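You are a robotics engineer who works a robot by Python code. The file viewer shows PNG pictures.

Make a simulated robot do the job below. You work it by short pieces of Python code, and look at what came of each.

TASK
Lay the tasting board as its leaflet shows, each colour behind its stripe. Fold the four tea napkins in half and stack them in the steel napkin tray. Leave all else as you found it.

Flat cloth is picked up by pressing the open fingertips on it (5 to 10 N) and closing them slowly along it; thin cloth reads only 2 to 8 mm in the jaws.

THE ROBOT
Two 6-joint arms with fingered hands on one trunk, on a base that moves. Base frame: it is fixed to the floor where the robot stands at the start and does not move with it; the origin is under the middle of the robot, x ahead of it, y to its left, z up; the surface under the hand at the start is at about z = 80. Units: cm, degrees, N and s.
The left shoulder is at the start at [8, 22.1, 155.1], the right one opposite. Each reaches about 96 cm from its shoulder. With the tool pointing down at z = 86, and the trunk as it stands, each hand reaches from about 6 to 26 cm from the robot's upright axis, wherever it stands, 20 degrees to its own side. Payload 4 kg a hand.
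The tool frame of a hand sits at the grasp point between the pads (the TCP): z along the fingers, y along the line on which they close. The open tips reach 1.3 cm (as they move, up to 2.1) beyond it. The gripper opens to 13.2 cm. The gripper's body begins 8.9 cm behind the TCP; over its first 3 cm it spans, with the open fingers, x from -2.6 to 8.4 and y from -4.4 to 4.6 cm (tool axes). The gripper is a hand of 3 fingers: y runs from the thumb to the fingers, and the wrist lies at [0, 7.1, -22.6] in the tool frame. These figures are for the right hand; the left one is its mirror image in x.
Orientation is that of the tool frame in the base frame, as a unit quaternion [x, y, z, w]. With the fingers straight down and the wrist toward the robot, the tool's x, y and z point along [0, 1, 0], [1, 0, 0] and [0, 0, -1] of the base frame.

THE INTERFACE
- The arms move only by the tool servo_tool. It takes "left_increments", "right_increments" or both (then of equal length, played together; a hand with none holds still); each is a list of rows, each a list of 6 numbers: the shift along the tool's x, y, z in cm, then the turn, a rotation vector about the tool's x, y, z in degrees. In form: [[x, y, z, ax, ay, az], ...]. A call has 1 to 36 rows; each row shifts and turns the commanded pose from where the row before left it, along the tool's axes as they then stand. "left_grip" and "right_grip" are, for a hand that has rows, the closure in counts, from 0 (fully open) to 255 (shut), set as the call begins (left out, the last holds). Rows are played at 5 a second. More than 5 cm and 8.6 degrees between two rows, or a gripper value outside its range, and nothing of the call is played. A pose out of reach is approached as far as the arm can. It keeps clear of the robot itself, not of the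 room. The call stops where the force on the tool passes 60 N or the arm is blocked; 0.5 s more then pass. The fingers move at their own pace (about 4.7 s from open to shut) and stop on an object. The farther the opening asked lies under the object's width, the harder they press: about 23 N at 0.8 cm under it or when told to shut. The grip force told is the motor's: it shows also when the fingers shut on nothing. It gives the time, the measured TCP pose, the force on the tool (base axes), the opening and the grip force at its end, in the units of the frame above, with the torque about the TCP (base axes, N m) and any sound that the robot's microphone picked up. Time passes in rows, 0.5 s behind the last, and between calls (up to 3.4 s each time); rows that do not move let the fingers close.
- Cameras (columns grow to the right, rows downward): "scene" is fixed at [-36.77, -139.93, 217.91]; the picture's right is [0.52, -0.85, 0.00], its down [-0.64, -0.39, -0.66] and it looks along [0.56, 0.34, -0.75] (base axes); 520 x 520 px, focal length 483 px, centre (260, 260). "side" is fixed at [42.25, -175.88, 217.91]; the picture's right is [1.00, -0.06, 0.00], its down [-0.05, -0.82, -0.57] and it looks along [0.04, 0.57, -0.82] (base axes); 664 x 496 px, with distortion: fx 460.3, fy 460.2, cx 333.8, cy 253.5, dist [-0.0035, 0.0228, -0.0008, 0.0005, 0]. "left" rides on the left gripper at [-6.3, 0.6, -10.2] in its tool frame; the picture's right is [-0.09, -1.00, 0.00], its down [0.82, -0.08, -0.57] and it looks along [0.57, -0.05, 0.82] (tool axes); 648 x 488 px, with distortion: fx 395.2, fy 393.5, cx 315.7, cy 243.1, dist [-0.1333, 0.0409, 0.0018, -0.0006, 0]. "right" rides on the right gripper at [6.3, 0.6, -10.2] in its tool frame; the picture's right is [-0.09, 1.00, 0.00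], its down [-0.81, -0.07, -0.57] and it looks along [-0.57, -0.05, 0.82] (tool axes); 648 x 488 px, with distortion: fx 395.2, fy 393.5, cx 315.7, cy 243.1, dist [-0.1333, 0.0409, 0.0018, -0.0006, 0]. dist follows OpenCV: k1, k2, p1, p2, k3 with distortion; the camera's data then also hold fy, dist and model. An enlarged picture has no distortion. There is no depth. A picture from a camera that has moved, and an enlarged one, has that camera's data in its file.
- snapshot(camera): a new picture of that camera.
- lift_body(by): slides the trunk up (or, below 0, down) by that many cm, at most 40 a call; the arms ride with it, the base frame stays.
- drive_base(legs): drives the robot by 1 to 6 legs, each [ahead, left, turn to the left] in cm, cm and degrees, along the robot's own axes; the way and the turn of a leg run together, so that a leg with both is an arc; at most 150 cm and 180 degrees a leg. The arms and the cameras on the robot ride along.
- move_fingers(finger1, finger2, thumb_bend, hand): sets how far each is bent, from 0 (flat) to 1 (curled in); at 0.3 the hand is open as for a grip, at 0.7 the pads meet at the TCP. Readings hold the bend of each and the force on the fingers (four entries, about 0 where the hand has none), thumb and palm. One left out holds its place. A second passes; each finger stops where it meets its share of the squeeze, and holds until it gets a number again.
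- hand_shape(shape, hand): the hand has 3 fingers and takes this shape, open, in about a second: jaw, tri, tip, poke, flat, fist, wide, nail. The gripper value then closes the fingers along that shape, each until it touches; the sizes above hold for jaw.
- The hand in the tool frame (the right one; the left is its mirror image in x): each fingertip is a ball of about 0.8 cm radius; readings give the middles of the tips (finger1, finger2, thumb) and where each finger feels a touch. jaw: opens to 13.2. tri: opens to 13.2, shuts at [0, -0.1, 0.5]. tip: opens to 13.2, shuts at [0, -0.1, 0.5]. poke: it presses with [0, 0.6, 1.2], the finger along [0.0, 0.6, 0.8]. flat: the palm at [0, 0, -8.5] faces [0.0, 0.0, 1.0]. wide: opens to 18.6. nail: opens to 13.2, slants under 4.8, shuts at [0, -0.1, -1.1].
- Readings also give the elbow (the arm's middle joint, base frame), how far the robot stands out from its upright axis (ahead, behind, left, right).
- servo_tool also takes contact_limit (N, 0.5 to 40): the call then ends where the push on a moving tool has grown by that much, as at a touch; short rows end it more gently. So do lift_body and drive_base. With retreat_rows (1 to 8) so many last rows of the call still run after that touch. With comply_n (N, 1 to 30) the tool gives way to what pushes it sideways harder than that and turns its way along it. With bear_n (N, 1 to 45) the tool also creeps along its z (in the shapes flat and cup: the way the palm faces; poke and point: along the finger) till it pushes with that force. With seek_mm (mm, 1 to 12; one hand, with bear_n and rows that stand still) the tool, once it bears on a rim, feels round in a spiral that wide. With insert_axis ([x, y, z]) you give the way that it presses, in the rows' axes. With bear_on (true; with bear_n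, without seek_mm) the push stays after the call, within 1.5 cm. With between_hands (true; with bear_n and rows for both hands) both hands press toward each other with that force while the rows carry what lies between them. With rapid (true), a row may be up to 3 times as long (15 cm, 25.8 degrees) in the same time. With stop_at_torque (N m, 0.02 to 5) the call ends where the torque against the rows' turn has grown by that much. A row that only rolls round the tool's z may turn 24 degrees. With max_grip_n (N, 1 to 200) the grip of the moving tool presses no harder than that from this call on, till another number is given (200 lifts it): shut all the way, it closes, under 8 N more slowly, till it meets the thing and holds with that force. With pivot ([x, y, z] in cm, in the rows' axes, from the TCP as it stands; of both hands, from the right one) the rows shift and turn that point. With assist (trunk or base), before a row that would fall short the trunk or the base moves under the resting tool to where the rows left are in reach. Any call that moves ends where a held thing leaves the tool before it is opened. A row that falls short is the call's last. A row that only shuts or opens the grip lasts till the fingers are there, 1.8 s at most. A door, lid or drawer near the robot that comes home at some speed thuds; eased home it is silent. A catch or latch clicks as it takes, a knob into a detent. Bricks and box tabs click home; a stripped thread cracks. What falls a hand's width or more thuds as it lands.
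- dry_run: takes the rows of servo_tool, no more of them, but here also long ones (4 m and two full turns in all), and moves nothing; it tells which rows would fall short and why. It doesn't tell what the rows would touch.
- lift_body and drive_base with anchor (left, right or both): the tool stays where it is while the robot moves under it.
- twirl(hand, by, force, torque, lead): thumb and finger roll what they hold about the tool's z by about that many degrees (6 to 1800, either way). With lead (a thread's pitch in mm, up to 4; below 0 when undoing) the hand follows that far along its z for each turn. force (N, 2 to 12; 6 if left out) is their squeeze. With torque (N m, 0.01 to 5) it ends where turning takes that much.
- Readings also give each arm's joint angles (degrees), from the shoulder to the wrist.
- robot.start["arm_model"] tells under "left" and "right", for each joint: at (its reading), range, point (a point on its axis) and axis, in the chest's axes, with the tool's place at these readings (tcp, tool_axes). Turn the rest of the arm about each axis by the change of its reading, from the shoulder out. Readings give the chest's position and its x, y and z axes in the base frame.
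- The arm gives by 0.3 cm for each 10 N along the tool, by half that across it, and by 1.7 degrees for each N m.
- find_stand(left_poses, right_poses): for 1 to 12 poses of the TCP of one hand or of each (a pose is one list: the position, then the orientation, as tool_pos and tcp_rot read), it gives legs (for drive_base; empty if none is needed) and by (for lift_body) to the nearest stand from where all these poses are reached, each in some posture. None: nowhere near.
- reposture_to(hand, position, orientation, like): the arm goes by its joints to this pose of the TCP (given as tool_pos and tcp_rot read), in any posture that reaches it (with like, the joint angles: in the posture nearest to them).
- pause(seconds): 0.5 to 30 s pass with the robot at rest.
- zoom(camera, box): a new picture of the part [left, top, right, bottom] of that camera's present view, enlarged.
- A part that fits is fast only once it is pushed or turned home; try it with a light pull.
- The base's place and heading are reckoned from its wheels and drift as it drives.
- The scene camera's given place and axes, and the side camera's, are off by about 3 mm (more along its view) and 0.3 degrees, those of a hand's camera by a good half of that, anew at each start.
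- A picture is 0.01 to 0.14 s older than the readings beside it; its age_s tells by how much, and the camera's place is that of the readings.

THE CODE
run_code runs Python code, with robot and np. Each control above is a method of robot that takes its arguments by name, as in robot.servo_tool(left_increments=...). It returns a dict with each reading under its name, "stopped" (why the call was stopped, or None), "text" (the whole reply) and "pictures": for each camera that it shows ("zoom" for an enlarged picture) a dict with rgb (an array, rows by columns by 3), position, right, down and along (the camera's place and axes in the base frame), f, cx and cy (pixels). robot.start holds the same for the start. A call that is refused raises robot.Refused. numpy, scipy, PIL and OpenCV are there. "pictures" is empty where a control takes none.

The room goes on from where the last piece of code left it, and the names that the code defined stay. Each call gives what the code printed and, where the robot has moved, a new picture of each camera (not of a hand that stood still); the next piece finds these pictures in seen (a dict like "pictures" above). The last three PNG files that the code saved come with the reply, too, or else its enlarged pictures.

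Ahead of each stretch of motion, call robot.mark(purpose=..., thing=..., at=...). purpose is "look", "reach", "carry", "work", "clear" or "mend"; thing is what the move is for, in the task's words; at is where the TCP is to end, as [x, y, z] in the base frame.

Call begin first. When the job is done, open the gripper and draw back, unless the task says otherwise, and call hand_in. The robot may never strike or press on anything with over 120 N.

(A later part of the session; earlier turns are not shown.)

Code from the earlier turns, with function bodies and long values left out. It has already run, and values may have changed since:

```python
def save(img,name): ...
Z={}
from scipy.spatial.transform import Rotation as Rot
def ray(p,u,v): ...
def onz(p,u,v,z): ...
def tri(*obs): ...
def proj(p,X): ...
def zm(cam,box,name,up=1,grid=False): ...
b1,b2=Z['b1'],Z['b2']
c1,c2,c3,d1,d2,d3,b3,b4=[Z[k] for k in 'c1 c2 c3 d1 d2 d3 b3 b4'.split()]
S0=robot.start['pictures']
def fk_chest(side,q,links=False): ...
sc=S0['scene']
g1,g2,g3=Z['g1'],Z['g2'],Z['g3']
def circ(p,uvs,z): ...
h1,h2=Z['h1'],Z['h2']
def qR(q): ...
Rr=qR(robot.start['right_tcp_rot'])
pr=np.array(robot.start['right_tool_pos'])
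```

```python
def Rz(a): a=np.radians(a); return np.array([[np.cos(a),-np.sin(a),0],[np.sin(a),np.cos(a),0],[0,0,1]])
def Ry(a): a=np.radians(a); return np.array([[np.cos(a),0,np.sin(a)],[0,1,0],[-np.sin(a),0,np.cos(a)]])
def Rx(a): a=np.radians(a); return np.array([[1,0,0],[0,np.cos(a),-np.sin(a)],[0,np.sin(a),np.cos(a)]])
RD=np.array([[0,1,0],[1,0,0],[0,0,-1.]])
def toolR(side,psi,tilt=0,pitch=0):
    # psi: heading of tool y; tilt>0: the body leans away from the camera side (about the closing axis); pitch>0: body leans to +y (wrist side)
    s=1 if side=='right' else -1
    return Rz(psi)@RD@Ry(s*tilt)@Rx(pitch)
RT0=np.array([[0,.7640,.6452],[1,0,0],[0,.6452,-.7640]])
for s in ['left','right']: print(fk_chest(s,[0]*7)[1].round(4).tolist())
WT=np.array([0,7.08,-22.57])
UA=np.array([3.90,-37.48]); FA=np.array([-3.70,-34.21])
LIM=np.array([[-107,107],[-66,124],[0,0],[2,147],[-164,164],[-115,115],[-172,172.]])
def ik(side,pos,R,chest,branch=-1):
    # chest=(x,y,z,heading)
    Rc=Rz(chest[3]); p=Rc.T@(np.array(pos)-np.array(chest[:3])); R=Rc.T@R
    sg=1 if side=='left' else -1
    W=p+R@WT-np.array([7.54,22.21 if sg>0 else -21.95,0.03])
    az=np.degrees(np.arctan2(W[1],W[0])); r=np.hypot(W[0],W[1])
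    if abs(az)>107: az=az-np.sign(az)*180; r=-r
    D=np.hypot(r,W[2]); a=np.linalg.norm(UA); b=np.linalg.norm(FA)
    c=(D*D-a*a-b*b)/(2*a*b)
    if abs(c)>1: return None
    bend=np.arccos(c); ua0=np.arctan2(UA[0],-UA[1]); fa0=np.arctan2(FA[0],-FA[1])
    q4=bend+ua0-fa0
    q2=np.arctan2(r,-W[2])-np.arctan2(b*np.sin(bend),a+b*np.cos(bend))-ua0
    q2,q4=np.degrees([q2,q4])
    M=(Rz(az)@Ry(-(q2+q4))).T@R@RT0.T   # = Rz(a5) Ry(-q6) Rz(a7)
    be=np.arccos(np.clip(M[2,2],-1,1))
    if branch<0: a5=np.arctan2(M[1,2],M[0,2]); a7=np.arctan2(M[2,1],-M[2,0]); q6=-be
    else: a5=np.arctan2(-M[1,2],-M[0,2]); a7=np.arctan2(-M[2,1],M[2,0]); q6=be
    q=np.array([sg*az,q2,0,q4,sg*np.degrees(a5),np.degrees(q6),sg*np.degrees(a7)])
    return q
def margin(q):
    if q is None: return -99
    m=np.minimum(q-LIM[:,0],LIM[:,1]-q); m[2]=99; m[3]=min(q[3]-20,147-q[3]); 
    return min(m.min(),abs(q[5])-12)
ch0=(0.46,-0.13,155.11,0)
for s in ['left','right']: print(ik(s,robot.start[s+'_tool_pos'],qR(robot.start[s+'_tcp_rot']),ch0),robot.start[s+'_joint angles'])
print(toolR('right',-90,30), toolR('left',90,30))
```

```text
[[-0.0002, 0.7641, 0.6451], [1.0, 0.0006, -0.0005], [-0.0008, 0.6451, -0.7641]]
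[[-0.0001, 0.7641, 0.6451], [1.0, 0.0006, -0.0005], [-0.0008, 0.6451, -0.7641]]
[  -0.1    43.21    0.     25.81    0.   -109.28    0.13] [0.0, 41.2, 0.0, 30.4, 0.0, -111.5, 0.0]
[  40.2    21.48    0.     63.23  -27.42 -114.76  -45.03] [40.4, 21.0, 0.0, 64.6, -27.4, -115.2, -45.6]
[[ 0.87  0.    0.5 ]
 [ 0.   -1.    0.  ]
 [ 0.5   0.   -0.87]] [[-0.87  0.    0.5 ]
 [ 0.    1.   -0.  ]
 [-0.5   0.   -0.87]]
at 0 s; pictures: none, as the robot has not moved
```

```python
def seg(a,b,r,n): return [list(np.array(a)+(np.array(b)-np.array(a))*t)+[r] for t in np.linspace(0,1,n)]
def hand_spheres(side,w):
    ty=w/2+0.8; tz=0.45+0.85*np.sin(np.pi*min(w,13.2)/13.2)**1*0.6
    B=np.array([3.2,-9.5]); T=np.array([ty,tz]); d=np.linalg.norm(T-B); l1,l2=5.1,6.1
    d=min(d,l1+l2-1e-3); a=(l1*l1-l2*l2+d*d)/(2*d); h=np.sqrt(max(l1*l1-a*a,0)); u=(T-B)/np.linalg.norm(T-B)
    K=B+a*u+h*np.array([u[1],-u[0]])
    S=[]
    for x,s in [(1.2,1),(-1.2,1),(0,-1)]:
        S+=seg([x,s*T[0],T[1]],[x,s*K[0],K[1]],0.9,6)+seg([x,s*K[0],K[1]],[x,s*B[0],B[1]],1.15,4)
    S+=[[0,1.3,-11.5,3.5],[0,-1.3,-11.5,3.5],[0,0,-13,3.8],[-3.4,0,-12.8,1.4],[-3.4,0,-10.8,1.4],[7,0.6,-11,2.0],[5,0.6,-12,1.6]]
    S+=seg([0,2,-16],[0,7.1,-22.6],3.5,4)
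    S=np.array(S)
    if side=='left': S[:,0]*=-1
    return S
def world_spheres(side,pos,R,w,chest=None,q=None):
    S=hand_spheres(side,w); C=S[:,:3]@R.T+pos; r=S[:,3]
    if q is not None:
        _,_,P,A=fk_chest(side,q,True); Rc=Rz(chest[3]); P=P@Rc.T+np.array(chest[:3]); A=A@Rc.T
        E=np.array(seg(P[5]-2.2*A[5],P[5]+2.2*A[5],4.2,2)+seg(P[5],P[3],4.6,8)+seg(P[3],P[1],6,6))
    else: E=np.array([list(pos+R@WT)+[5.5]])
    return np.vstack([C,E[:,:3]]),np.r_[r,E[:,3]]
OFF=np.zeros(3)   # room shift in the odometry frame
LF0=np.array([54.16,-98.44,80.6]); LFu=np.array([52.62,-140.22,80.6])-LF0; LFv=np.array([69.25,-99.04,106.3])-LF0
def d_seg(C,a,b):
    a=np.array(a,float);b=np.array(b,float); t=np.clip((C-a)@(b-a)/((b-a)@(b-a)),0,1); return np.linalg.norm(C-a-t[:,None]*(b-a),axis=1)
def d_cyl(C,x,y,rad,z0,z1):
    dr=np.maximum(np.hypot(C[:,0]-x,C[:,1]-y)-rad,0); dz=np.maximum(np.maximum(C[:,2]-z1,z0-C[:,2]),0); return np.hypot(dr,dz)
def clear(C,r,cyl={}):
    C=C-OFF; D={}
    D['wall']=(76.3+(C[:,1]+36.7)*0.0415-C[:,0]-r).min()
    u=np.clip((C-LF0)@LFu/(LFu@LFu),0,1); v=np.clip((C-LF0)@LFv/(LFv@LFv),0,1)
    D['leaf']=(np.linalg.norm(C-LF0-u[:,None]*LFu-v[:,None]*LFv,axis=1)-r-0.2).min()
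    D['railL']=(np.minimum(d_seg(C,[68.2,-31,125],[72,60,125]),d_seg(C,[68.2,-32,125],[76,-32,125])-1)-r-1).min()
    D['railR']=(np.minimum(d_seg(C,[63.5,-160,123],[60,-240,123]),d_seg(C,[63.5,-161,123],[72,-161,123])-1)-r-1.5).min()
    for k,c in cyl.items(): D[k]=(d_cyl(C,*c)-r).min()
    return D
def evalp(side,pos,R,w,chest,cyl={}):
    pos=np.array(pos,float); q=ik(side,pos,R,chest); 
    C,r=world_spheres(side,pos,R,w,chest,q); D=clear(C,r,cyl); k=min(D,key=D.get)
    return margin(q),D[k],k,q
cup={'r':(64.6,-93.8),'b':(56.8,-145.2),'y':(67.15,-145.8)}
for side,k,psis,cyl in [('left','r',range(60,181,15),{}),('right','b',range(-180,-59,15),{'cy':(*cup['y'],2.85,80,86.6)}),('right','y',range(-180,-59,15),{})]:
    print(side,k)
    for t in [0,10,20,30,40]:
        row=[]
        for ps in psis:
            C,r=world_spheres(side,np.array([*cup[k],84.3]),toolR(side,ps,t),7.2); D=clear(C,r,cyl); kk=min(D,key=D.get); row.append('%4d:%4.1f%s'%(ps,D[kk],kk[0]))
        print(t,' '.join(row))
```

```text
left r
0   60: 0.2l   75: 0.2l   90: 0.2l  105: 0.4l  120: 0.6l  135: 0.9l  150: 0.4l  165: 0.1l  180: 0.2l
10   60: 0.2l   75: 0.4l   90: 0.0l  105:-0.5l  120:-0.8l  135:-0.9l  150:-1.1l  165:-1.4l  180:-1.2l
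20   60:-0.0l   75: 0.0l   90:-0.0l  105:-0.7l  120:-1.7l  135:-2.4l  150:-2.5l  165:-3.3l  180:-2.9l
30   60: 0.0l   75:-0.2l   90:-0.5l  105:-0.7l  120:-1.8l  135:-3.1l  150:-3.1l  165:-4.0l  180:-2.7l
40   60: 0.2l   75:-0.1l   90:-0.4l  105:-0.7l  120:-1.4l  135:-2.7l  150:-3.2l  165:-3.7l  180:-3.1l
right b
0 -180: 1.5c -165: 1.6l -150: 1.4l -135: 0.5l -120:-0.6l -105:-0.9l  -90:-0.9l  -75:-0.9l  -60:-0.1l
10 -180: 0.2l -165: 0.4l -150: 0.2l -135:-0.4l -120:-1.1l -105:-1.1l  -90:-1.0l  -75:-0.7l  -60:-0.1l
20 -180:-1.0l -165:-0.2l -150:-0.9l -135:-1.1l -120:-0.9l -105:-1.0l  -90:-0.8l  -75:-0.6l  -60:-0.1l
30 -180:-1.5l -165:-0.7l -150:-0.8l -135:-1.1l -120:-1.3l -105:-0.7l  -90:-0.6l  -75:-0.4l  -60:-0.1l
40 -180:-2.0l -165:-0.6l -150:-0.7l -135:-0.9l -120:-1.1l -105:-0.7l  -90:-0.7l  -75:-0.5l  -60:-0.1l
right y
0 -180:-2.2w -165:-1.9w -150:-1.3w -135:-2.1w -120:-3.3w -105:-4.1w  -90:-4.4w  -75:-4.2w  -60:-4.7w
10 -180:-2.1w -165:-1.6w -150:-0.8w -135:-0.6w -120:-1.5w -105:-2.1w  -90:-2.4w  -75:-2.3w  -60:-1.9w
20 -180:-2.5l -165:-3.3l -150:-2.1l -135:-1.3l -120:-0.8l -105:-0.0l  -90:-0.2w  -75:-0.2w  -60:-0.1w
30 -180:-3.1l -165:-3.6l -150:-2.4l -135:-2.8l -120:-2.0l -105:-1.0l  -90: 0.3l  -75: 1.0w  -60: 0.1w
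40 -180:-3.5l -165:-3.3l -150:-2.1l -135:-3.5l -120:-2.7l -105:-1.6l  -90: 0.3l  -75: 0.9w  -60: 0.1w
at 0 s; pictures: none, as the robot has not moved
```

```python
for side,k,cyl in [('left','r',{}),('right','r',{}),('right','b',{'cy':(*cup['y'],2.85,80,86.6)}),('right','y',{}),('left','y',{})]:
    res=[]
    for t in range(-45,61,5):
        for ps in range(-180,180,5):
            R=toolR(side,ps,t)
            C,r=world_spheres(side,np.array([*cup[k],84.8]),R,6.9); D=clear(C,r,cyl); D['table']=(C[:,2]-r-80.2).min(); kk=min(D,key=D.get); res.append((round(D[kk],2),ps,t,kk))
    res.sort(reverse=True); print(side,k,[(float(a),b,c,d) for a,b,c,d in res[:14]])
    print('   small tilt',[(float(a),b,c,d) for a,b,c,d in res if abs(c)<=20][:10])
```

```text
left r [(2.46, 175, -15, 'table'), (2.46, 170, -15, 'table'), (2.46, 160, -15, 'wall'), (2.46, 155, -15, 'table'), (2.46, 150, -15, 'table'), (2.46, 145, -15, 'table'), (2.46, -170, -15, 'table'), (2.46, -175, -15, 'table'), (2.46, -180, -15, 'table'), (2.44, 165, -15, 'wall'), (2.39, 175, -20, 'table'), (2.39, 170, -20, 'table'), (2.39, 150, -20, 'table'), (2.39, -165, -20, 'table')]
   small tilt [(2.46, 175, -15, 'table'), (2.46, 170, -15, 'table'), (2.46, 160, -15, 'wall'), (2.46, 155, -15, 'table'), (2.46, 150, -15, 'table'), (2.46, 145, -15, 'table'), (2.46, -170, -15, 'table'), (2.46, -175, -15, 'table'), (2.46, -180, -15, 'table'), (2.44, 165, -15, 'wall')]
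right r [(2.32, 30, -25, 'table'), (2.27, 175, 30, 'table'), (2.27, 170, 30, 'table'), (2.27, 30, -30, 'table'), (2.27, 25, -30, 'table'), (2.27, -180, 30, 'table'), (2.24, 35, -30, 'leaf'), (2.23, 175, 35, 'table'), (2.23, 170, 35, 'table'), (2.23, 35, -35, 'table'), (2.23, 30, -35, 'table'), (2.23, 25, -35, 'table'), (2.23, -155, 35, 'table'), (2.23, -160, 35, 'table')]
   small tilt [(2.21, 120, 15, 'leaf'), (2.16, 120, 10, 'leaf'), (1.98, 115, 10, 'leaf'), (1.98, 30, -20, 'wall'), (1.91, 125, 20, 'wall'), (1.9, 115, 15, 'wall'), (1.89, 125, 15, 'leaf'), (1.87, 130, 20, 'leaf'), (1.81, 125, 10, 'leaf'), (1.79, 110, 10, 'leaf')]
right b [(2.52, -150, -10, 'leaf'), (2.46, -145, -15, 'table'), (2.46, -150, -15, 'table'), (2.42, -140, -15, 'leaf'), (2.39, -135, -20, 'table'), (2.39, -140, -20, 'table'), (2.39, -145, -20, 'table'), (2.39, -155, -10, 'cy'), (2.32, -125, -25, 'leaf'), (2.32, -130, -25, 'table'), (2.32, -135, -25, 'table'), (2.32, -140, -25, 'table'), (2.31, -150, -20, 'cy'), (2.29, -145, -25, 'cy')]
   small tilt [(2.52, -150, -10, 'leaf'), (2.46, -145, -15, 'table'), (2.46, -150, -15, 'table'), (2.42, -140, -15, 'leaf'), (2.39, -135, -20, 'table'), (2.39, -140, -20, 'table'), (2.39, -145, -20, 'table'), (2.39, -155, -10, 'cy'), (2.31, -150, -20, 'cy'), (2.27, -145, -10, 'leaf')]
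right y [(1.93, 105, -35, 'wall'), (1.86, 105, -40, 'wall'), (1.8, 110, -20, 'wall'), (1.8, 105, -45, 'wall'), (1.79, 105, -30, 'leaf'), (1.79, 100, -45, 'leaf'), (1.73, 110, -25, 'wall'), (1.66, 110, -30, 'wall'), (1.61, 100, -40, 'leaf'), (1.59, 110, -35, 'wall'), (1.59, 105, -25, 'leaf'), (1.53, 110, -40, 'wall'), (1.48, 110, -45, 'wall'), (1.47, 115, -20, 'wall')]
   small tilt [(1.8, 110, -20, 'wall'), (1.47, 115, -20, 'wall'), (1.45, 115, -15, 'leaf'), (1.44, 105, -20, 'leaf'), (1.23, 120, -15, 'wall'), (1.17, 120, -20, 'wall'), (1.01, 110, -15, 'leaf'), (0.96, 100, -20, 'leaf'), (0.94, 125, -15, 'wall'), (0.88, 125, -20, 'wall')]
left y [(1.93, 105, 35, 'wall'), (1.86, 105, 40, 'wall'), (1.83, 100, 50, 'leaf'), (1.8, 105, 45, 'wall'), (1.79, 105, 30, 'leaf'), (1.79, 100, 55, 'leaf'), (1.79, 100, 45, 'leaf'), (1.78, 100, 60, 'leaf'), (1.75, 105, 50, 'wall'), (1.7, 105, 55, 'wall'), (1.66, 110, 30, 'wall'), (1.66, 105, 60, 'wall'), (1.61, 100, 40, 'leaf'), (1.59, 110, 35, 'wall')]
   small tilt [(1.38, -80, -10, 'leaf'), (1.27, -85, -10, 'leaf'), (1.19, -80, -15, 'leaf'), (1.17, -90, -10, 'leaf'), (1.12, -80, -20, 'leaf'), (1.11, -75, -15, 'wall'), (1.11, -95, -10, 'leaf'), (1.06, -75, -20, 'wall'), (1.06, -100, -10, 'leaf'), (1.01, -105, -10, 'leaf')]
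at 0 s; pictures: none, as the robot has not moved
```

```python
def ymap(side,pos,t,chest,w=7):
    s=''
    for ps in range(-180,180,10):
        m=margin(ik(side,np.array(pos),toolR(side,ps,t),chest))
        s+= '#' if m>20 else '+' if m>8 else '.' if m>0 else ' '
    return s
hdr=''.join('%-9d'%p for p in range(-180,180,90))
for chest in [(-2,-118,140,0),(-2,-118,130,0)]:
    print(chest); print(' '*26+hdr)
    for side,nm,pos,t in [('left','cup r',(*cup['r'],85),-10),('left','well r',(33.7,-99,86),-10),('left','well r',(33.7,-99,86),0),('left','lid b',(51.8,-92.5,83),0),('left','well b',(33,-118.6,90),0),('left','tin y',(41.8,-98,84),0),('left','w y',(26.7,-108.6,85),0),
        ('left','cup y',(*cup['y'],85),-10),('left','well y',(33.3,-109,86),-10),
        ('right','cup b',(*cup['b'],85),-10),('right','well b',(33,-118.6,86),-10),('right','cup y',(*cup['y'],85),30),('right','well y',(33.3,-109,86),30),('right','cup y',(*cup['y'],85),-25),('right','well y',(33.3,-109,86),-25),
        ('right','lid r',(47.3,-121.3,83),0),('right','well r',(33.7,-99,90),0),('right','w r',(27,-99,85),0),('right','w b',(26.3,-118.3,85),0)]:
        print('%-6s%-8s%4d       |'%(side,nm,t)+ymap(side,pos,t,chest)+'|')
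```

```text
(-2, -118, 140, 0)
                          -180     -90      0        90       
left  cup r    -10       |  +########++...           .+######+|
left  well r   -10       | .++++##+.                 ..++###+.|
left  well r     0       |.++###++.                 ..+###+++ |
left  lid b      0       |  +######++.             ..++######+|
left  well b     0       |##++..                 ..++###+. .+#|
left  tin y      0       | +#####++..               .++#####+.|
left  w y        0       |+++#++.                 .++#++++. ++|
left  cup y    -10       |                                    |
left  well y   -10       |######+..                ..++###+. .|
right cup b    -10       |.+#####++..            ..++#######. |
right well b   -10       |##+ .+####++.                ..+####|
right cup y     30       |  +#########++                   +#+|
right well y    30       |+##++. .#######++.               ..+|
right cup y    -25       |+##.                  ++#########+. |
right well y   -25       |##+. .++##++..               .++####|
right lid r      0       |#+  +######++.              .++#####|
right well r     0       |####+  ++####++.                .++#|
right w r        0       |####+. .+#####++..              .++#|
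right w b        0       |###+. +#####++.                ..+##|
(-2, -118, 130, 0)
                          -180     -90      0        90       
left  cup r    -10       | .+######++.              ..+++###+.|
left  well r   -10       | ........                     .+++. |
left  well r     0       | ....+.                     ..+.... |
left  lid b      0       |  ++###++.                  .++###+.|
left  well b     0       |++.                       .++++. .++|
left  tin y      0       | .++#++.                    .++#+++ |
left  w y        0       |.....                     ....... ..|
left  cup y    -10       |                                    |
left  well y   -10       |....++.                    ..++++  .|
right cup b    -10       | .+##++..                 .++####+. |
right well b   -10       |+++  .++++.                    ..+++|
right cup y     30       | .+#######++.                  +#++ |
right well y    30       |.++.  .+++++++++.                  .|
right cup y    -25       | ++##+                 .++#######+. |
right well y   -25       |++#+  .+++..                  ..+#++|
right lid r      0       |+.  ++###++.                  .++###|
right well r     0       |++#+.  .+#+++.                    .+|
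right w r        0       |++##+.  ++##++..                  .+|
right w b        0       |+++.  .+++++.                    ..+|
at 0 s; pictures: none, as the robot has not moved
```

```python
tasks=[('left',(*cup['r'],85),150,-12),('left',(33.7,-99,86),135,-12),('right',(*cup['b'],85),-148,-10),('right',(33,-118.6,86),-105,-10),('right',(*cup['y'],85),-77,33),('right',(33.3,-109,86),-77,33),
('left',(51.8,-92.5,83),130,0),('left',(33,-118.6,90),95,0),('left',(47.3,-121.3,83),100,0),('left',(33.7,-99,90),120,0),('left',(26.3,-118.3,85),87,0),('left',(27,-99,85),100,0),('left',(26.7,-108.6,85),90,0)]
best=[]
for x0 in range(-14,3,2):
  for y0 in range(-126,-107,3):
    for h in range(134,156,3):
        ms=[margin(ik(s,np.array(p)+[0,0,dz],toolR(s,ps,t),(x0+0.5,y0,h,0))) for s,p,ps,t in tasks for dz in (0,7)]
        best.append((round(min(ms),1),x0,y0,h,int(np.argmin(ms))//2))
best.sort(reverse=True); print([(float(a),)+tuple(b) for a,*b in best[:15]])

from scipy.spatial.transform import Slerp
from scipy.ndimage import gaussian_filter1d
ST=dict(robot.start)
def upd(r):
    for k,v in r.items():
        if k!='pictures': ST[k]=v
    return r
def pose(side): return np.array(ST[side+'_tool_pos'],float),qR(ST[side+'_tcp_rot'])
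def chest():
    c=ST['chest position']; ax=ST['chest axes'][0]; return (c[0],c[1],c[2],np.degrees(np.arctan2(ax[1],ax[0])))
def dense(wps,v,w,rnd):
    # wps: list of (pos,R); returns finely sampled, corner-rounded path and its length in rows
    P=np.array([np.array(p,float) for p,_ in wps]); Rs=Rot.from_matrix([R for _,R in wps])
    d=[max(np.linalg.norm(P[i+1]-P[i])/v,np.degrees((Rs[i].inv()*Rs[i+1]).magnitude())/w,1e-4) for i in range(len(P)-1)]
    s=np.r_[0,np.cumsum(d)]; n=max(int(s[-1]*20),20); ss=np.linspace(0,s[-1],n)
    PP=np.stack([np.interp(ss,s,P[:,i]) for i in range(3)],1); Q=Slerp(s,Rs)(ss).as_quat()
    for i in range(1,n):
        if Q[i]@Q[i-1]<0: Q[i]*=-1
    if len(P)>2 and rnd>0:
        X=np.c_[PP,Q]; m=n-1; Xp=np.vstack([2*X[0]-X[m:0:-1],X,2*X[-1]-X[-2::-1]])
        X=gaussian_filter1d(Xp,rnd*n/s[-1],axis=0)[m:m+n]; PP,Q=X[:,:3],X[:,3:]/np.linalg.norm(X[:,3:],axis=1)[:,None]
    return PP,Q,s[-1]
def path(wps,v=3.0,w=7.0,rnd=0.6,n=None,ramp=2.0):
    PP,Q,L=dense(wps,v,w,rnd)
    if n is None: n=int(np.ceil(L+ramp))
    n=max(n,1); t=np.arange(n)+0.5
    sp=np.minimum(1,np.minimum(t,n-t)/max(ramp,1e-3)) ; u=np.cumsum(sp)/sp.sum()*(len(PP)-1)
    idx=np.arange(len(PP)); P=np.stack([np.interp(u,idx,PP[:,i]) for i in range(3)],1); q=np.stack([np.interp(u,idx,Q[:,i]) for i in range(4)],1)
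    return [(P[i],Rot.from_quat(q[i]).as_matrix()) for i in range(n)]
def rows(p0,R0,poses):
    out=[]
    for p,R in poses:
        out.append([float(x) for x in np.r_[R0.T@(p-p0),np.degrees(Rot.from_matrix(R0.T@R).as_rotvec())]]); p0,R0=p,R
    return out
def check(side,poses,w,ch=None,cyl={},verbose=False):
    ch=ch or chest(); E=[evalp(side,p,R,w,ch,cyl) for p,R in poses]
    i=int(np.argmin([e[0] for e in E])); j=int(np.argmin([e[1] for e in E]))
    qs=np.array([e[3] for e in E if e[3] is not None]); dq=np.abs(np.diff(qs,axis=0)).max() if len(qs)>1 else 0
    print(side,len(poses),'rows; joint margin %.1f at %d; clearance %.1f (%s) at %d; max dq %.0f'%(E[i][0],i,E[j][1],E[j][2],j,dq))
    if verbose:
        for (p,R),e in zip(poses,E): print(p,round(e[0],1),round(e[1],1),e[2],e[3])
def brief(r,sides=('left','right')):
    print('t',r.get('time_s'),'stopped:',r['stopped'])
    for s in sides: print(s,r[s+'_tool_pos'],'F',r[s+'_force'],'T',r[s+'_torque'],'w',r[s+'_width'],'g',r[s+'_grip_force'],'q',r[s+'_joint angles'])
    print('chest',r['chest position'],r['robot x, y, heading'], [ (k,v) for k,v in r.items() if 'sound' in k or 'heard' in k])
def play(left=None,right=None,**kw):
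    a={}
    if left is not None: a['left_increments']=rows(*pose('left'),left)
    if right is not None: a['right_increments']=rows(*pose('right'),right)
    r=upd(robot.servo_tool(**a,**kw)); brief(r,[s for s,x in (('left',left),('right',right)) if x is not None]); return r
```

```text
[(18.7, 2, -114, 152, 9), (18.5, 2, -117, 152, 5), (18.5, -2, -117, 149, 9), (18.3, 2, -120, 152, 5), (17.8, 0, -120, 152, 0), (16.8, 0, -117, 152, 4), (16.8, -4, -114, 146, 9), (16.7, -4, -117, 146, 11), (16.6, 0, -111, 149, 9), (16.2, 0, -114, 149, 9), (16.2, 0, -117, 149, 9), (15.8, -6, -114, 143, 9), (15.5, -2, -120, 149, 11), (15.4, 0, -120, 149, 11), (15.3, 2, -108, 149, 9)]
at 0 s; pictures: none, as the robot has not moved
```

```python
Lw=[pose('left'),((55,22,94),toolR('left',15,0,-10)),((50,24,99),toolR('left',65,0,-8)),((51,28,106),toolR('left',145,-5))]
Rw=[pose('right'),((40,-51,94),toolR('right',-20,0,-8)),((42,-42,99),toolR('right',-70,0,-6)),((47,-30,106),toolR('right',-135,-5))]
Lp=path(Lw,n=24); Rp=path(Rw,n=24)
check('left',Lp,13.2,verbose=True); check('right',Rp,13.2,verbose=True)
d=robot.dry_run(left_increments=rows(*pose('left'),Lp),right_increments=rows(*pose('right'),Rp)); print(d['text'])
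print(np.abs(np.array(rows(*pose('left'),Lp))).max(0))
```

```text
left 24 rows; joint margin -5.9 at 5; clearance 5.2 (railL) at 0; max dq 16
[59.54 22.01 92.4 ] 2.3 5.2 railL [   0.02   38.88    0.     34.47    0.79 -112.67    1.49]
[58.13 22.01 92.89] -2.2 5.7 railL [   0.34   30.79    0.     50.1     3.21 -117.25    5.93]
[56.31 22.01 93.56] -4.4 7.3 railL [   0.7    23.34    0.     63.77    6.32 -119.42   12.2 ]
[54.91 22.12 94.23] -5.1 8.8 railL [   1.16   18.86    0.     71.85    9.48 -120.09   18.84]
[54.1  22.36 94.9 ] -5.6 9.4 railL [   1.91   17.      0.     75.67   12.97 -120.65   25.92]
[53.42 22.63 95.58] -5.9 9.9 railL [   2.74   15.69    0.     78.64   16.47 -120.94   33.14]
[52.75 22.9  96.25] -5.8 10.4 railL [   3.59   14.38    0.     81.55   19.81 -120.84   40.34]
[52.07 23.17 96.93] -5.4 11.1 railL [   4.45   13.08    0.     84.44   22.92 -120.38   47.47]
[51.39 23.44 97.61] -4.6 11.8 railL [   5.32   11.77    0.     87.3    25.73 -119.58   54.48]
[50.73 23.71 98.28] -3.5 12.6 railL [   6.18   10.47    0.     90.11   28.22 -118.49   61.34]
[50.21 24.   98.94] -2.1 13.4 railL [   7.1     9.4     0.     92.55   30.44 -117.09   67.94]
[50.09 24.32 99.55] -0.3 13.8 railL [   8.16    8.96    0.     94.06   32.55 -115.32   74.14]
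[ 50.16  24.65 100.14] 1.7 14.1 railL [   9.25    8.76    0.     95.19   34.43 -113.29   80.1 ]
[ 50.25  24.98 100.72] 3.9 14.4 railL [  10.3     8.53    0.     96.36   35.97 -111.1    85.93]
[ 50.33  25.32 101.31] 6.2 14.8 railL [  11.31    8.25    0.     97.58   37.14 -108.78   91.65]
[ 50.41  25.65 101.9 ] 8.6 14.9 railL [  12.25    7.92    0.     98.86   37.95 -106.35   97.3 ]
[ 50.5   25.99 102.48] 11.1 14.6 railL [  13.14    7.56    0.    100.18   38.39 -103.86  102.9 ]
[ 50.58  26.32 103.07] 13.7 14.4 railL [  13.96    7.18    0.    101.53   38.46 -101.33  108.47]
[ 50.66  26.66 103.65] 16.2 14.3 railL [ 14.7    6.77   0.   102.91  38.17 -98.8  114.05]
[ 50.75  26.99 104.24] 18.7 14.3 railL [ 15.36   6.35   0.   104.31  37.5  -96.29 119.66]
[ 50.83  27.33 104.83] 21.2 14.5 railL [ 15.94   5.92   0.   105.73  36.46 -93.85 125.33]
[ 50.92  27.66 105.41] 23.5 14.7 railL [ 16.43   5.51   0.   107.14  35.04 -91.5  131.09]
[ 50.98  27.92 105.85] 25.2 15.0 railL [ 16.74   5.2    0.   108.19  33.74 -89.84 135.48]
[ 51.  28. 106.] 25.7 15.0 railL [ 16.83   5.11   0.   108.53  33.26 -89.3  136.96]
right 24 rows; joint margin -15.6 at 9; clearance 14.6 (railL) at 23; max dq 9
[ 39.94 -54.81  92.4 ] -0.5 23.4 wall [  40.23   20.89    0.     64.45  -26.44 -115.51  -43.73]
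[ 39.95 -53.92  92.78] -2.6 24.0 wall [  40.29   19.12    0.     68.04  -23.41 -117.58  -39.63]
[ 39.97 -52.73  93.28] -4.9 24.8 railL [  40.34   16.76    0.     72.68  -19.17 -119.93  -33.69]
[ 40.01 -51.54  93.79] -6.9 24.6 railL [  40.27   14.56    0.     76.93  -14.8  -121.91  -27.2 ]
[ 40.16 -50.39  94.35] -9.1 24.1 railL [  39.86   13.13    0.     79.95  -10.53 -124.07  -19.89]
[ 40.39 -49.26  94.97] -11.4 23.5 railL [  39.18   12.41    0.     81.94   -6.2  -126.4   -11.8 ]
[ 40.64 -48.14  95.59] -13.3 22.9 railL [  38.46   11.8     0.     83.77   -1.56 -128.34   -3.23]
[ 40.89 -47.02  96.21] -14.7 22.3 railL [  37.74   11.14    0.     85.64    3.35 -129.71    5.7 ]
[ 41.13 -45.89  96.84] -15.5 21.8 railL [  37.02   10.45    0.     87.56    8.4  -130.47   14.87]
[ 41.38 -44.77  97.46] -15.6 21.4 railL [  36.29    9.71    0.     89.52   13.44 -130.62   24.16]
[ 41.63 -43.65  98.08] -15.2 21.0 railL [  35.53    8.94    0.     91.53   18.28 -130.17   33.41]
[ 41.9  -42.53  98.71] -14.2 20.7 railL [  34.73    8.17    0.     93.52   22.81 -129.16   42.51]
[ 42.27 -41.4   99.36] -12.7 20.4 railL [  33.88    7.6     0.     95.25   27.07 -127.72   51.43]
[ 42.73 -40.26 100.02] -10.9 20.1 railL [  33.      7.18    0.     96.77   30.97 -125.87   60.1 ]
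[ 43.2  -39.12 100.68] -8.6 19.3 railL [  32.08    6.76    0.     98.31   34.32 -123.61   68.42]
[ 43.68 -37.98 101.35] -6.0 18.4 railL [  31.12    6.28    0.     99.9    37.03 -120.98   76.37]
[ 44.15 -36.84 102.01] -3.0 17.6 railL [  30.1     5.76    0.    101.55   39.11 -118.05   83.99]
[ 44.63 -35.7  102.68] 0.1 16.9 railL [  29.01    5.21    0.    103.23   40.56 -114.89   91.33]
[ 45.1  -34.56 103.34] 3.4 16.3 railL [  27.84    4.63    0.    104.95   41.38 -111.58   98.44]
[ 45.58 -33.42 104.01] 6.8 15.8 railL [  26.56    4.05    0.    106.68   41.6  -108.16  105.4 ]
[ 46.05 -32.28 104.67] 10.3 15.3 railL [  25.18    3.46    0.    108.41   41.23 -104.7   112.27]
[ 46.53 -31.14 105.34] 13.7 14.9 railL [  23.67    2.9     0.    110.12   40.28 -101.27  119.12]
[ 46.88 -30.28 105.83] 16.3 14.7 railL [ 22.45   2.5    0.   111.39  39.19 -98.75 124.29]
[ 47. -30. 106.] 17.1 14.6 railL [ 22.03   2.37   0.   111.8   38.76 -97.92 126.02]
left hand would fall short: row 2, 3, 4, 5, 6, 7, 8, 9, 10, 11 (row 2: joint 5 at its end (1 is at the shoulder); short by 1.1 cm and 3.0 degrees; another posture of the arm reaches the last pose; with assist the robot looks for a place from which the rows are in reach)
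right hand would fall short: row 2, 3, 4, 5, 6, 7, 8, 9, 10, 11, 12, 13, 14, 15, 16, 17, 18, 19, 20, 21, 22, 23 (row 2: joint 5 at its end (1 is at the shoulder); short by 0.9 cm and 4.0 degrees; another posture of the arm reaches the last pose; with assist the robot looks for a place from which the rows are in reach)
left fingertips at the last pose, as now bent (base frame): [[45.4, 33.3, 105.5], [44.0, 31.3, 105.7], [56.9, 23.8, 105.7]]
right fingertips at the last pose, as now bent (base frame): [[42.5, -36.0, 105.5], [40.8, -34.3, 105.7], [52.2, -24.6, 105.8]]
[0.69 1.77 0.83 3.57 1.06 6.68]
at 0 s; pictures: scene, side
```

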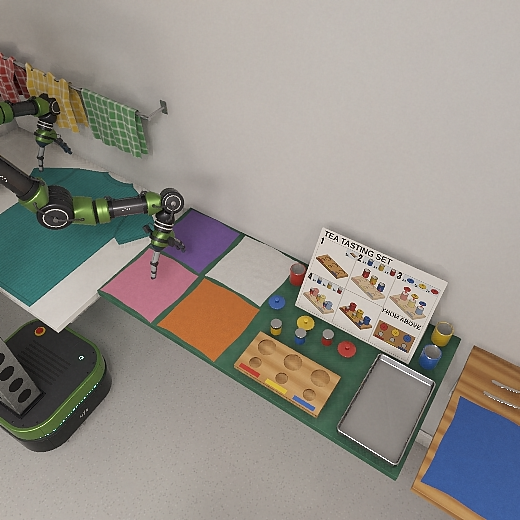

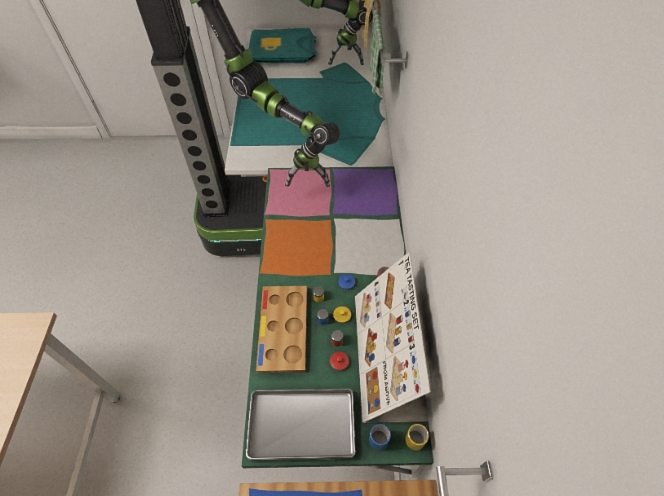

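```python
def fk(side,q,ch):
    p,R=fk_chest(side,q); Rc=Rz(ch[3]); U,_,Vt=np.linalg.svd(Rc@R); return Rc@p+np.array(ch[:3]),U@Vt
def jpath(side,A,B,n,ch=None,ramp=2.0):
    ch=ch or chest(); qa=ik(side,*A,ch); qb=ik(side,*B,ch)
    t=np.arange(n)+0.5; sp=np.minimum(1,np.minimum(t,n-t)/ramp); u=np.cumsum(sp)/sp.sum()
    pa,Ra=fk(side,qa,ch); pb,Rb=fk(side,qb,ch); ea=A[0]-pa; eb=np.array(B[0])-pb
    wa=Rot.from_matrix(A[1]@Ra.T).as_rotvec(); wb=Rot.from_matrix(B[1]@Rb.T).as_rotvec()
    out=[]
    for s in u:
        p,R=fk(side,qa+(qb-qa)*s,ch); out.append((p+ea*(1-s)+eb*s,Rot.from_rotvec(wa*(1-s)+wb*s).as_matrix()@R))
    return out
Lp=jpath('left',pose('left'),(np.array([51,28,106.]),toolR('left',145,-5)),23); Rp=jpath('right',pose('right'),(np.array([47,-30,106.]),toolR('right',-135,-5)),23)
check('left',Lp,13.2); check('right',Rp,13.2)
print(np.array([p for p,_ in Lp])[::3],np.array([p for p,_ in Rp])[::3])
print(np.array([p+R@WT for p,R in Lp])[::3])
d=robot.dry_run(left_increments=rows(*pose('left'),Lp),right_increments=rows(*pose('right'),Rp)); print(d['text'])
for P,s in ((Lp,'left'),(Rp,'right')):
    a=np.array(rows(*pose(s),P)); print(np.linalg.norm(a[:,:3],axis=1).max(),np.linalg.norm(a[:,3:],axis=1).max())
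```

```text
left 23 rows; joint margin 6.0 at 0; clearance 4.4 (railL) at 6; max dq 7
right 23 rows; joint margin 0.4 at 0; clearance 14.6 (railL) at 21; max dq 8
[[ 60.26  22.29  92.2 ]
 [ 62.2   25.39  92.38]
 [ 62.69  28.51  93.46]
 [ 61.64  30.87  95.08]
 [ 59.48  32.08  97.05]
 [ 56.71  31.96  99.38]
 [ 53.79  30.52 102.26]
 [ 51.23  28.24 105.65]] [[ 40.34 -55.15  92.31]
 [ 44.31 -55.3   93.28]
 [ 47.28 -54.58  95.18]
 [ 48.82 -52.65  97.28]
 [ 49.23 -49.25  99.17]
 [ 48.93 -44.24 100.91]
 [ 48.19 -37.7  102.96]
 [ 47.12 -30.67 105.69]]
[[ 67.07  22.19 114.85]
 [ 66.16  24.43 115.68]
 [ 64.47  26.75 116.98]
 [ 62.07  28.86 118.65]
 [ 59.01  30.67 120.66]
 [ 55.32  32.12 122.99]
 [ 51.07  33.14 125.61]
 [ 46.74  33.65 128.24]]
every row is in reach
left fingertips at the last pose, as now bent (base frame): [[45.4, 33.3, 105.5], [44.0, 31.3, 105.7], [56.9, 23.8, 105.7]]
right fingertips at the last pose, as now bent (base frame): [[42.5, -36.0, 105.5], [40.8, -34.3, 105.7], [52.2, -24.6, 105.7]]
1.7677700686744937 7.545366171628608
2.7935584103185667 7.604183769712798
at 0 s; pictures: scene, side
```

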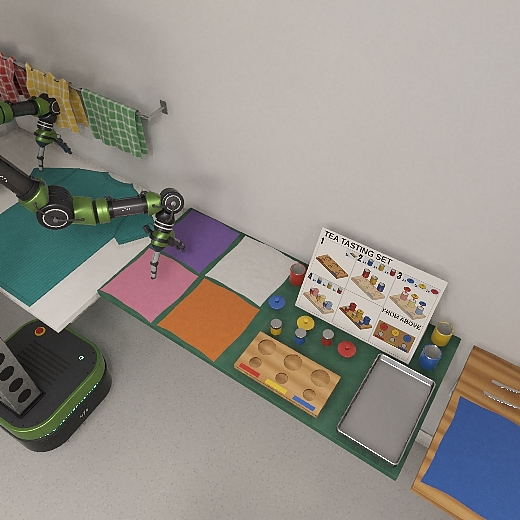

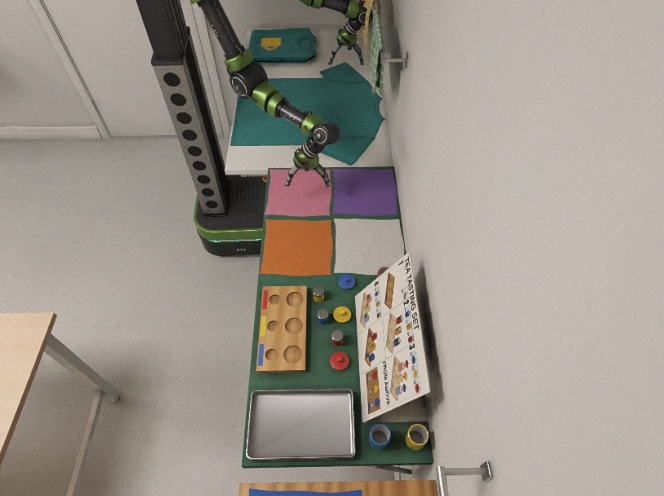

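```python
def jpath(side,wps,n,ch=None,ramp=2.0,rnd=0.08):
    ch=ch or chest(); Q=[];X=[]
    for p,R in wps:
        q=ik(side,p,R,ch); pa,Ra=fk(side,q,ch); X.append(np.r_[q,np.array(p)-pa,Rot.from_matrix(R@Ra.T).as_rotvec()])
    X=np.array(X); d=[max(np.linalg.norm(np.array(wps[i+1][0])-np.array(wps[i][0]))/3,np.degrees(Rot.from_matrix(wps[i][1].T@wps[i+1][1]).magnitude())/7,1e-3) for i in range(len(wps)-1)]
    s=np.r_[0,np.cumsum(d)]; s/=s[-1]; N=401; ss=np.linspace(0,1,N); Y=np.stack([np.interp(ss,s,X[:,i]) for i in range(13)],1)
    m=N-1; Yp=np.vstack([2*Y[0]-Y[m:0:-1],Y,2*Y[-1]-Y[-2::-1]]); Y=gaussian_filter1d(Yp,rnd*N,axis=0)[m:m+N]
    t=np.arange(n)+0.5; sp=np.minimum(1,np.minimum(t,n-t)/ramp); u=np.cumsum(sp)/sp.sum(); out=[]
    for a in u:
        y=np.array([np.interp(a,ss,Y[:,i]) for i in range(13)]); p,R=fk(side,y[:7],ch); out.append((p+y[7:10],Rot.from_rotvec(y[10:]).as_matrix()@R))
    return out
def stepmax(s,P):
    a=np.array(rows(*pose(s),P)); return np.linalg.norm(a[:,:3],axis=1).max().round(2),np.linalg.norm(a[:,3:],axis=1).max().round(2)
Lp=jpath('left',[pose('left'),((53,23,94),toolR('left',22,0,-15)),((51,28,106.),toolR('left',145,-5))],25)
Rp=jpath('right',[pose('right'),((47,-30,106.),toolR('right',-135,-5))],25)
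check('left',Lp,13.2); check('right',Rp,13.2); print(stepmax('left',Lp),stepmax('right',Rp))
print([round(float((lambda C,r:(C[:,0]+r).max())(*world_spheres('left',p,R,12,chest(),ik('left',p,R,chest())))),1) for p,R in Lp])
d=robot.dry_run(left_increments=rows(*pose('left'),Lp),right_increments=rows(*pose('right'),Rp)); print(d['text'])
if 'every row is in reach' in d['text'] and max(stepmax('left',Lp)[1],stepmax('right',Rp)[1])<8.5:
    robot.mark(purpose='reach',thing='cups of the tasting board',at=[49,-89,100])
    r=play(Lp,Rp,left_grip=95,right_grip=95); print(r['text'])
```

```text
left 25 rows; joint margin 0.6 at 4; clearance 5.4 (railL) at 0; max dq 13
right 25 rows; joint margin 0.4 at 0; clearance 14.6 (railL) at 22; max dq 7
(np.float64(1.74), np.float64(6.78)) (np.float64(2.57), np.float64(6.95))
[71.3, 69.7, 67.1, 64.8, 63.3, 62.1, 61.3, 60.7, 60.2, 59.6, 60.0, 60.4, 60.7, 60.8, 60.8, 60.8, 60.6, 60.3, 59.9, 59.5, 58.9, 58.4, 57.7, 57.5, 57.6]
every row is in reach
left fingertips at the last pose, as now bent (base frame): [[45.4, 33.3, 105.5], [44.0, 31.3, 105.7], [56.9, 23.8, 105.7]]
right fingertips at the last pose, as now bent (base frame): [[42.5, -35.9, 105.5], [40.8, -34.2, 105.7], [52.2, -24.6, 105.7]]
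t 6.3 stopped: None
left [50.8, 28.05, 106.1] F [-0.2, 0.2, -0.5] T [-0.04, -0.02, 0.0] w 8.43 g 0.1 q [17.1, 4.7, 0.0, 109.6, 33.3, -90.0, 137.0]
right [46.96, -29.92, 106.11] F [0.4, 0.3, 0.2] T [-0.05, 0.06, -0.01] w 8.31 g 0.1 q [22.0, 2.2, 0.0, 112.6, 38.6, -98.5, 126.2]
chest [0.3, -0.01, 155.11] [-0.23, 0.08, 0.2] []
time_s: 6.3
left_tool_pos: [50.8, 28.05, 106.1]
left_tcp_rot: [-0.461, 0.886, -0.02, -0.038]
left_force: [-0.2, 0.2, -0.5]
left_torque: [-0.04, -0.02, 0.0]
left_width: 8.43
left_grip_force: 0.1
left_shape: jaw
left_bend: [0.45, 0.45, 0.44]
left_finger forces: [0.1, 0.1, 0.1, 0.0, 0.1, 0.0]
left_fingertips: [[-1.16, 4.93, 0.63], [1.17, 4.91, 0.66], [0.08, -5.09, 0.56]]
left_joint angles: [17.1, 4.7, 0.0, 109.6, 33.3, -90.0, 137.0]
left_elbow: [14.6, 24.1, 118.1]
right_tool_pos: [46.96, -29.92, 106.11]
right_tcp_rot: [0.924, -0.381, -0.04, -0.016]
right_force: [0.4, 0.3, 0.2]
right_torque: [-0.05, 0.06, -0.01]
right_width: 8.31
right_grip_force: 0.1
right_shape: jaw
right_bend: [0.45, 0.45, 0.44]
right_finger forces: [0.0, 0.0, 0.1, 0.1, 0.0, 0.1]
right_fingertips: [[1.21, 4.93, 0.54], [-1.16, 4.86, 0.6], [0.03, -4.96, 0.48]]
right_joint angles: [22.0, 2.2, 0.0, 112.6, 38.6, -98.5, 126.2]
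right_elbow: [12.8, -24.0, 117.8]
left joints allow a turn about the tool's z of: [40.0, -30.0]
right joints allow a turn about the tool's z of: [50.0, -30.0]
trunk travel left (down, up): [-80.4, 3.6]
robot x, y, heading: [-0.23, 0.08, 0.2]
stands out: [58.0, 29.0, 40.0, 42.0]
chest position: [0.3, -0.01, 155.11]
chest axes: [[1.0, 0.0, -0.0019], [0.0, 1.0, 0.0001], [0.0019, -0.0001, 1.0]]
at 6 s; pictures: scene, right, left, side
```

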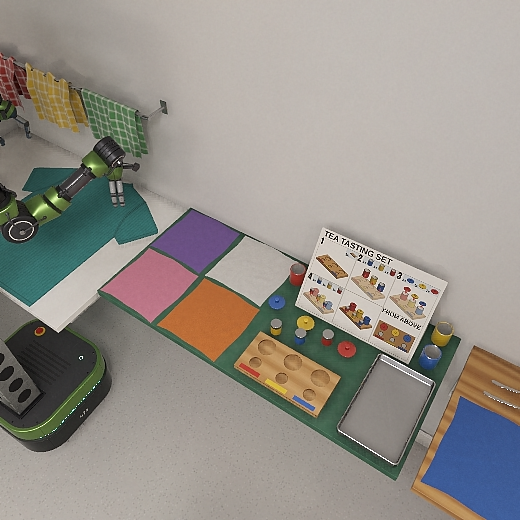

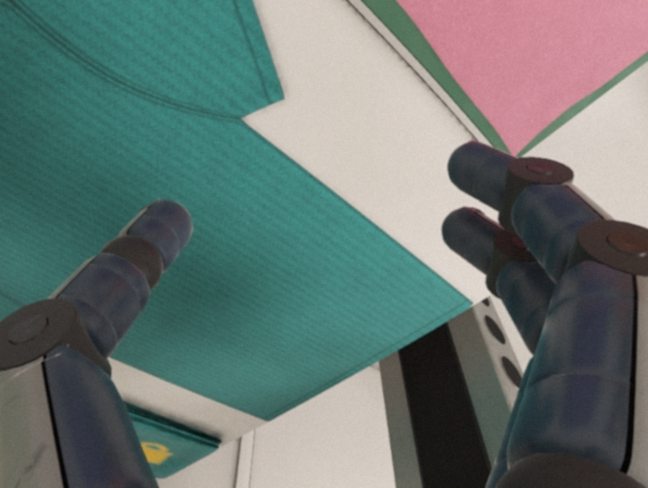

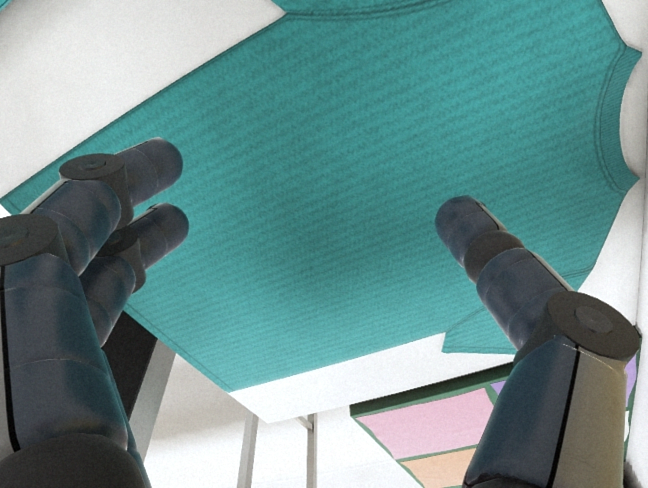

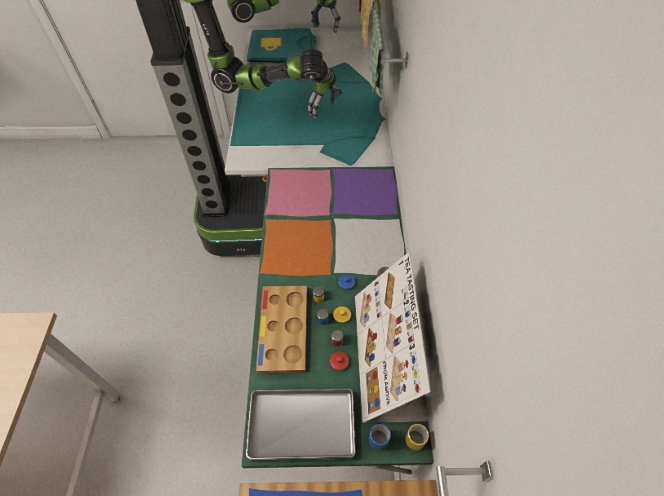

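```python
PICS=[]
def keep(tag,pics=None,cams=('left','right','scene','side')):
    pics=pics or seen
    for c in cams:
        if c in pics: PICS.append((tag,c,pics[c],dict(ST)))
def get(tag,c): return [p for t,cc,p,s in PICS if t==tag and cc==c][-1]
def getst(tag,c): return [s for t,cc,p,s in PICS if t==tag and cc==c][-1]
keep('pre')
zm('side',[290,50,350,125],'k1'); zm('scene',[90,140,160,215],'k2')
robot.mark(purpose='reach',thing='cups of the tasting board',at=[49,-89,100])
r=upd(robot.drive_base(legs=[[-2,-117,0]])); brief(r)
if r['stopped'] is None:
    r=upd(robot.lift_body(by=-6)); brief(r)
```

```text
t 13.1 stopped: None
left [49.23, -85.51, 106.12] F [-0.3, -0.1, -0.6] T [-0.01, -0.05, 0.01] w 8.43 g 0.1 q [17.2, 4.7, 0.0, 109.6, 33.3, -90.0, 136.9]
right [46.22, -143.59, 106.09] F [0.5, 0.2, 0.4] T [-0.03, 0.1, 0.03] w 8.31 g 0.0 q [22.0, 2.2, 0.0, 112.6, 38.6, -98.5, 126.2]
chest [-0.85, -114.36, 155.11] [-1.22, -114.39, 0.8] []
t 14.4 stopped: None
left [49.22, -85.44, 100.13] F [-0.2, 0.2, 0.1] T [-0.02, -0.03, 0.02] w 8.43 g 0.0 q [17.2, 4.7, 0.0, 109.7, 33.3, -90.1, 137.0]
right [46.19, -143.54, 100.14] F [1.0, 0.3, 0.1] T [-0.03, 0.17, 0.03] w 8.31 g 0.0 q [22.0, 2.1, 0.0, 112.8, 38.7, -98.6, 126.2]
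chest [-0.84, -114.29, 149.07] [-1.21, -114.39, 0.8] []
at 14 s; pictures: scene, right, left, side, k1.png, k2.png
```

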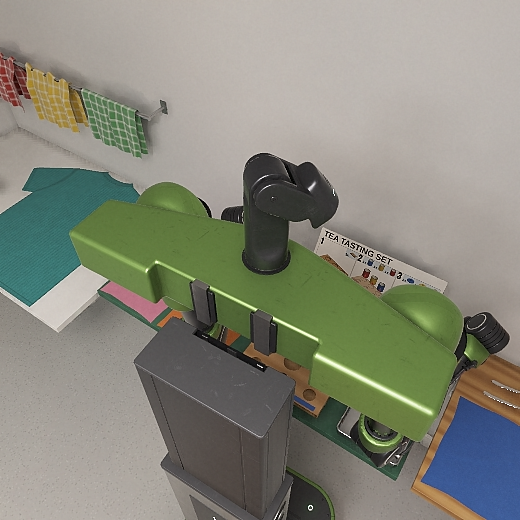

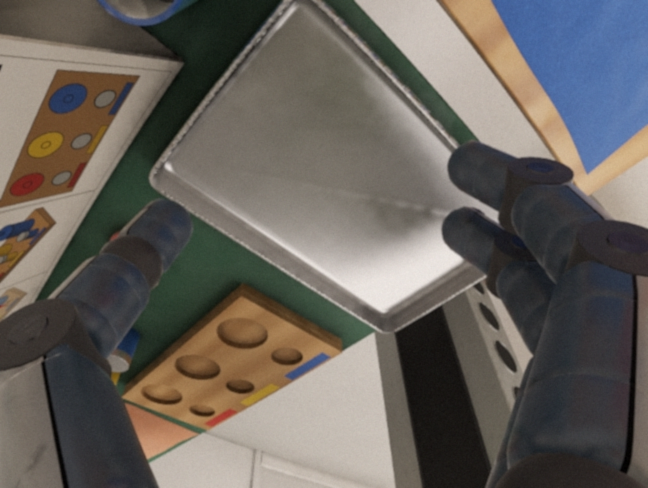

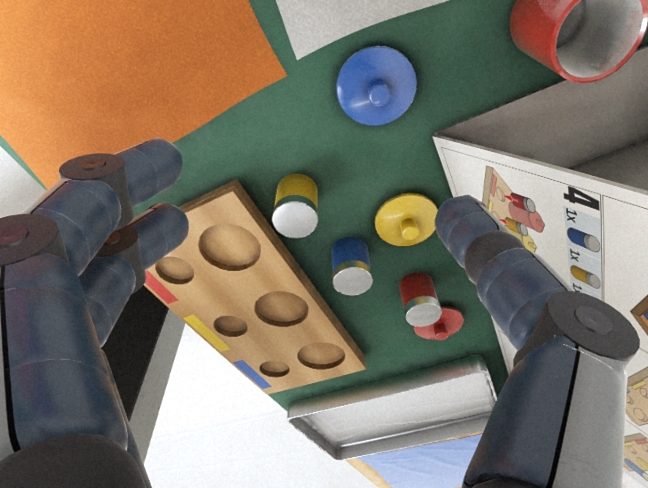

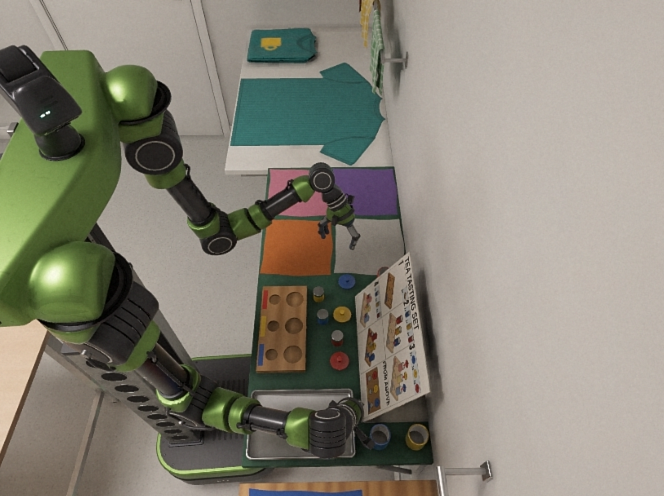

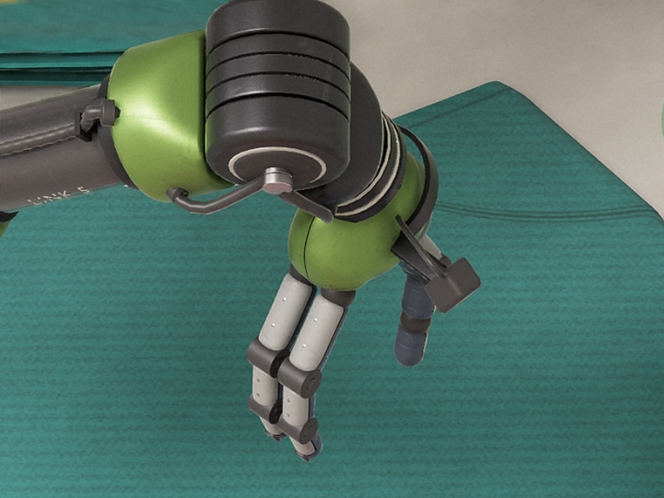

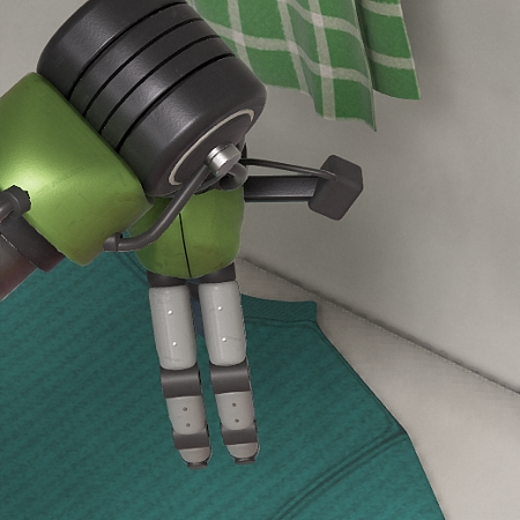

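```python
keep('s1')
zm('left',[135,165,395,405],'l1'); zm('left',[490,0,648,110],'l2'); zm('right',[110,270,360,445],'r1')
print(Z['l1']['position'],Z['l1']['along'].tolist(), ST['left_tcp_rot'])
```

```text
[ 52.79 -79.26 109.87] [-0.3159, -0.5601, -0.7658] [-0.467, 0.883, -0.02, -0.038]
at 14 s; pictures: l1.png, l2.png, r1.png
```

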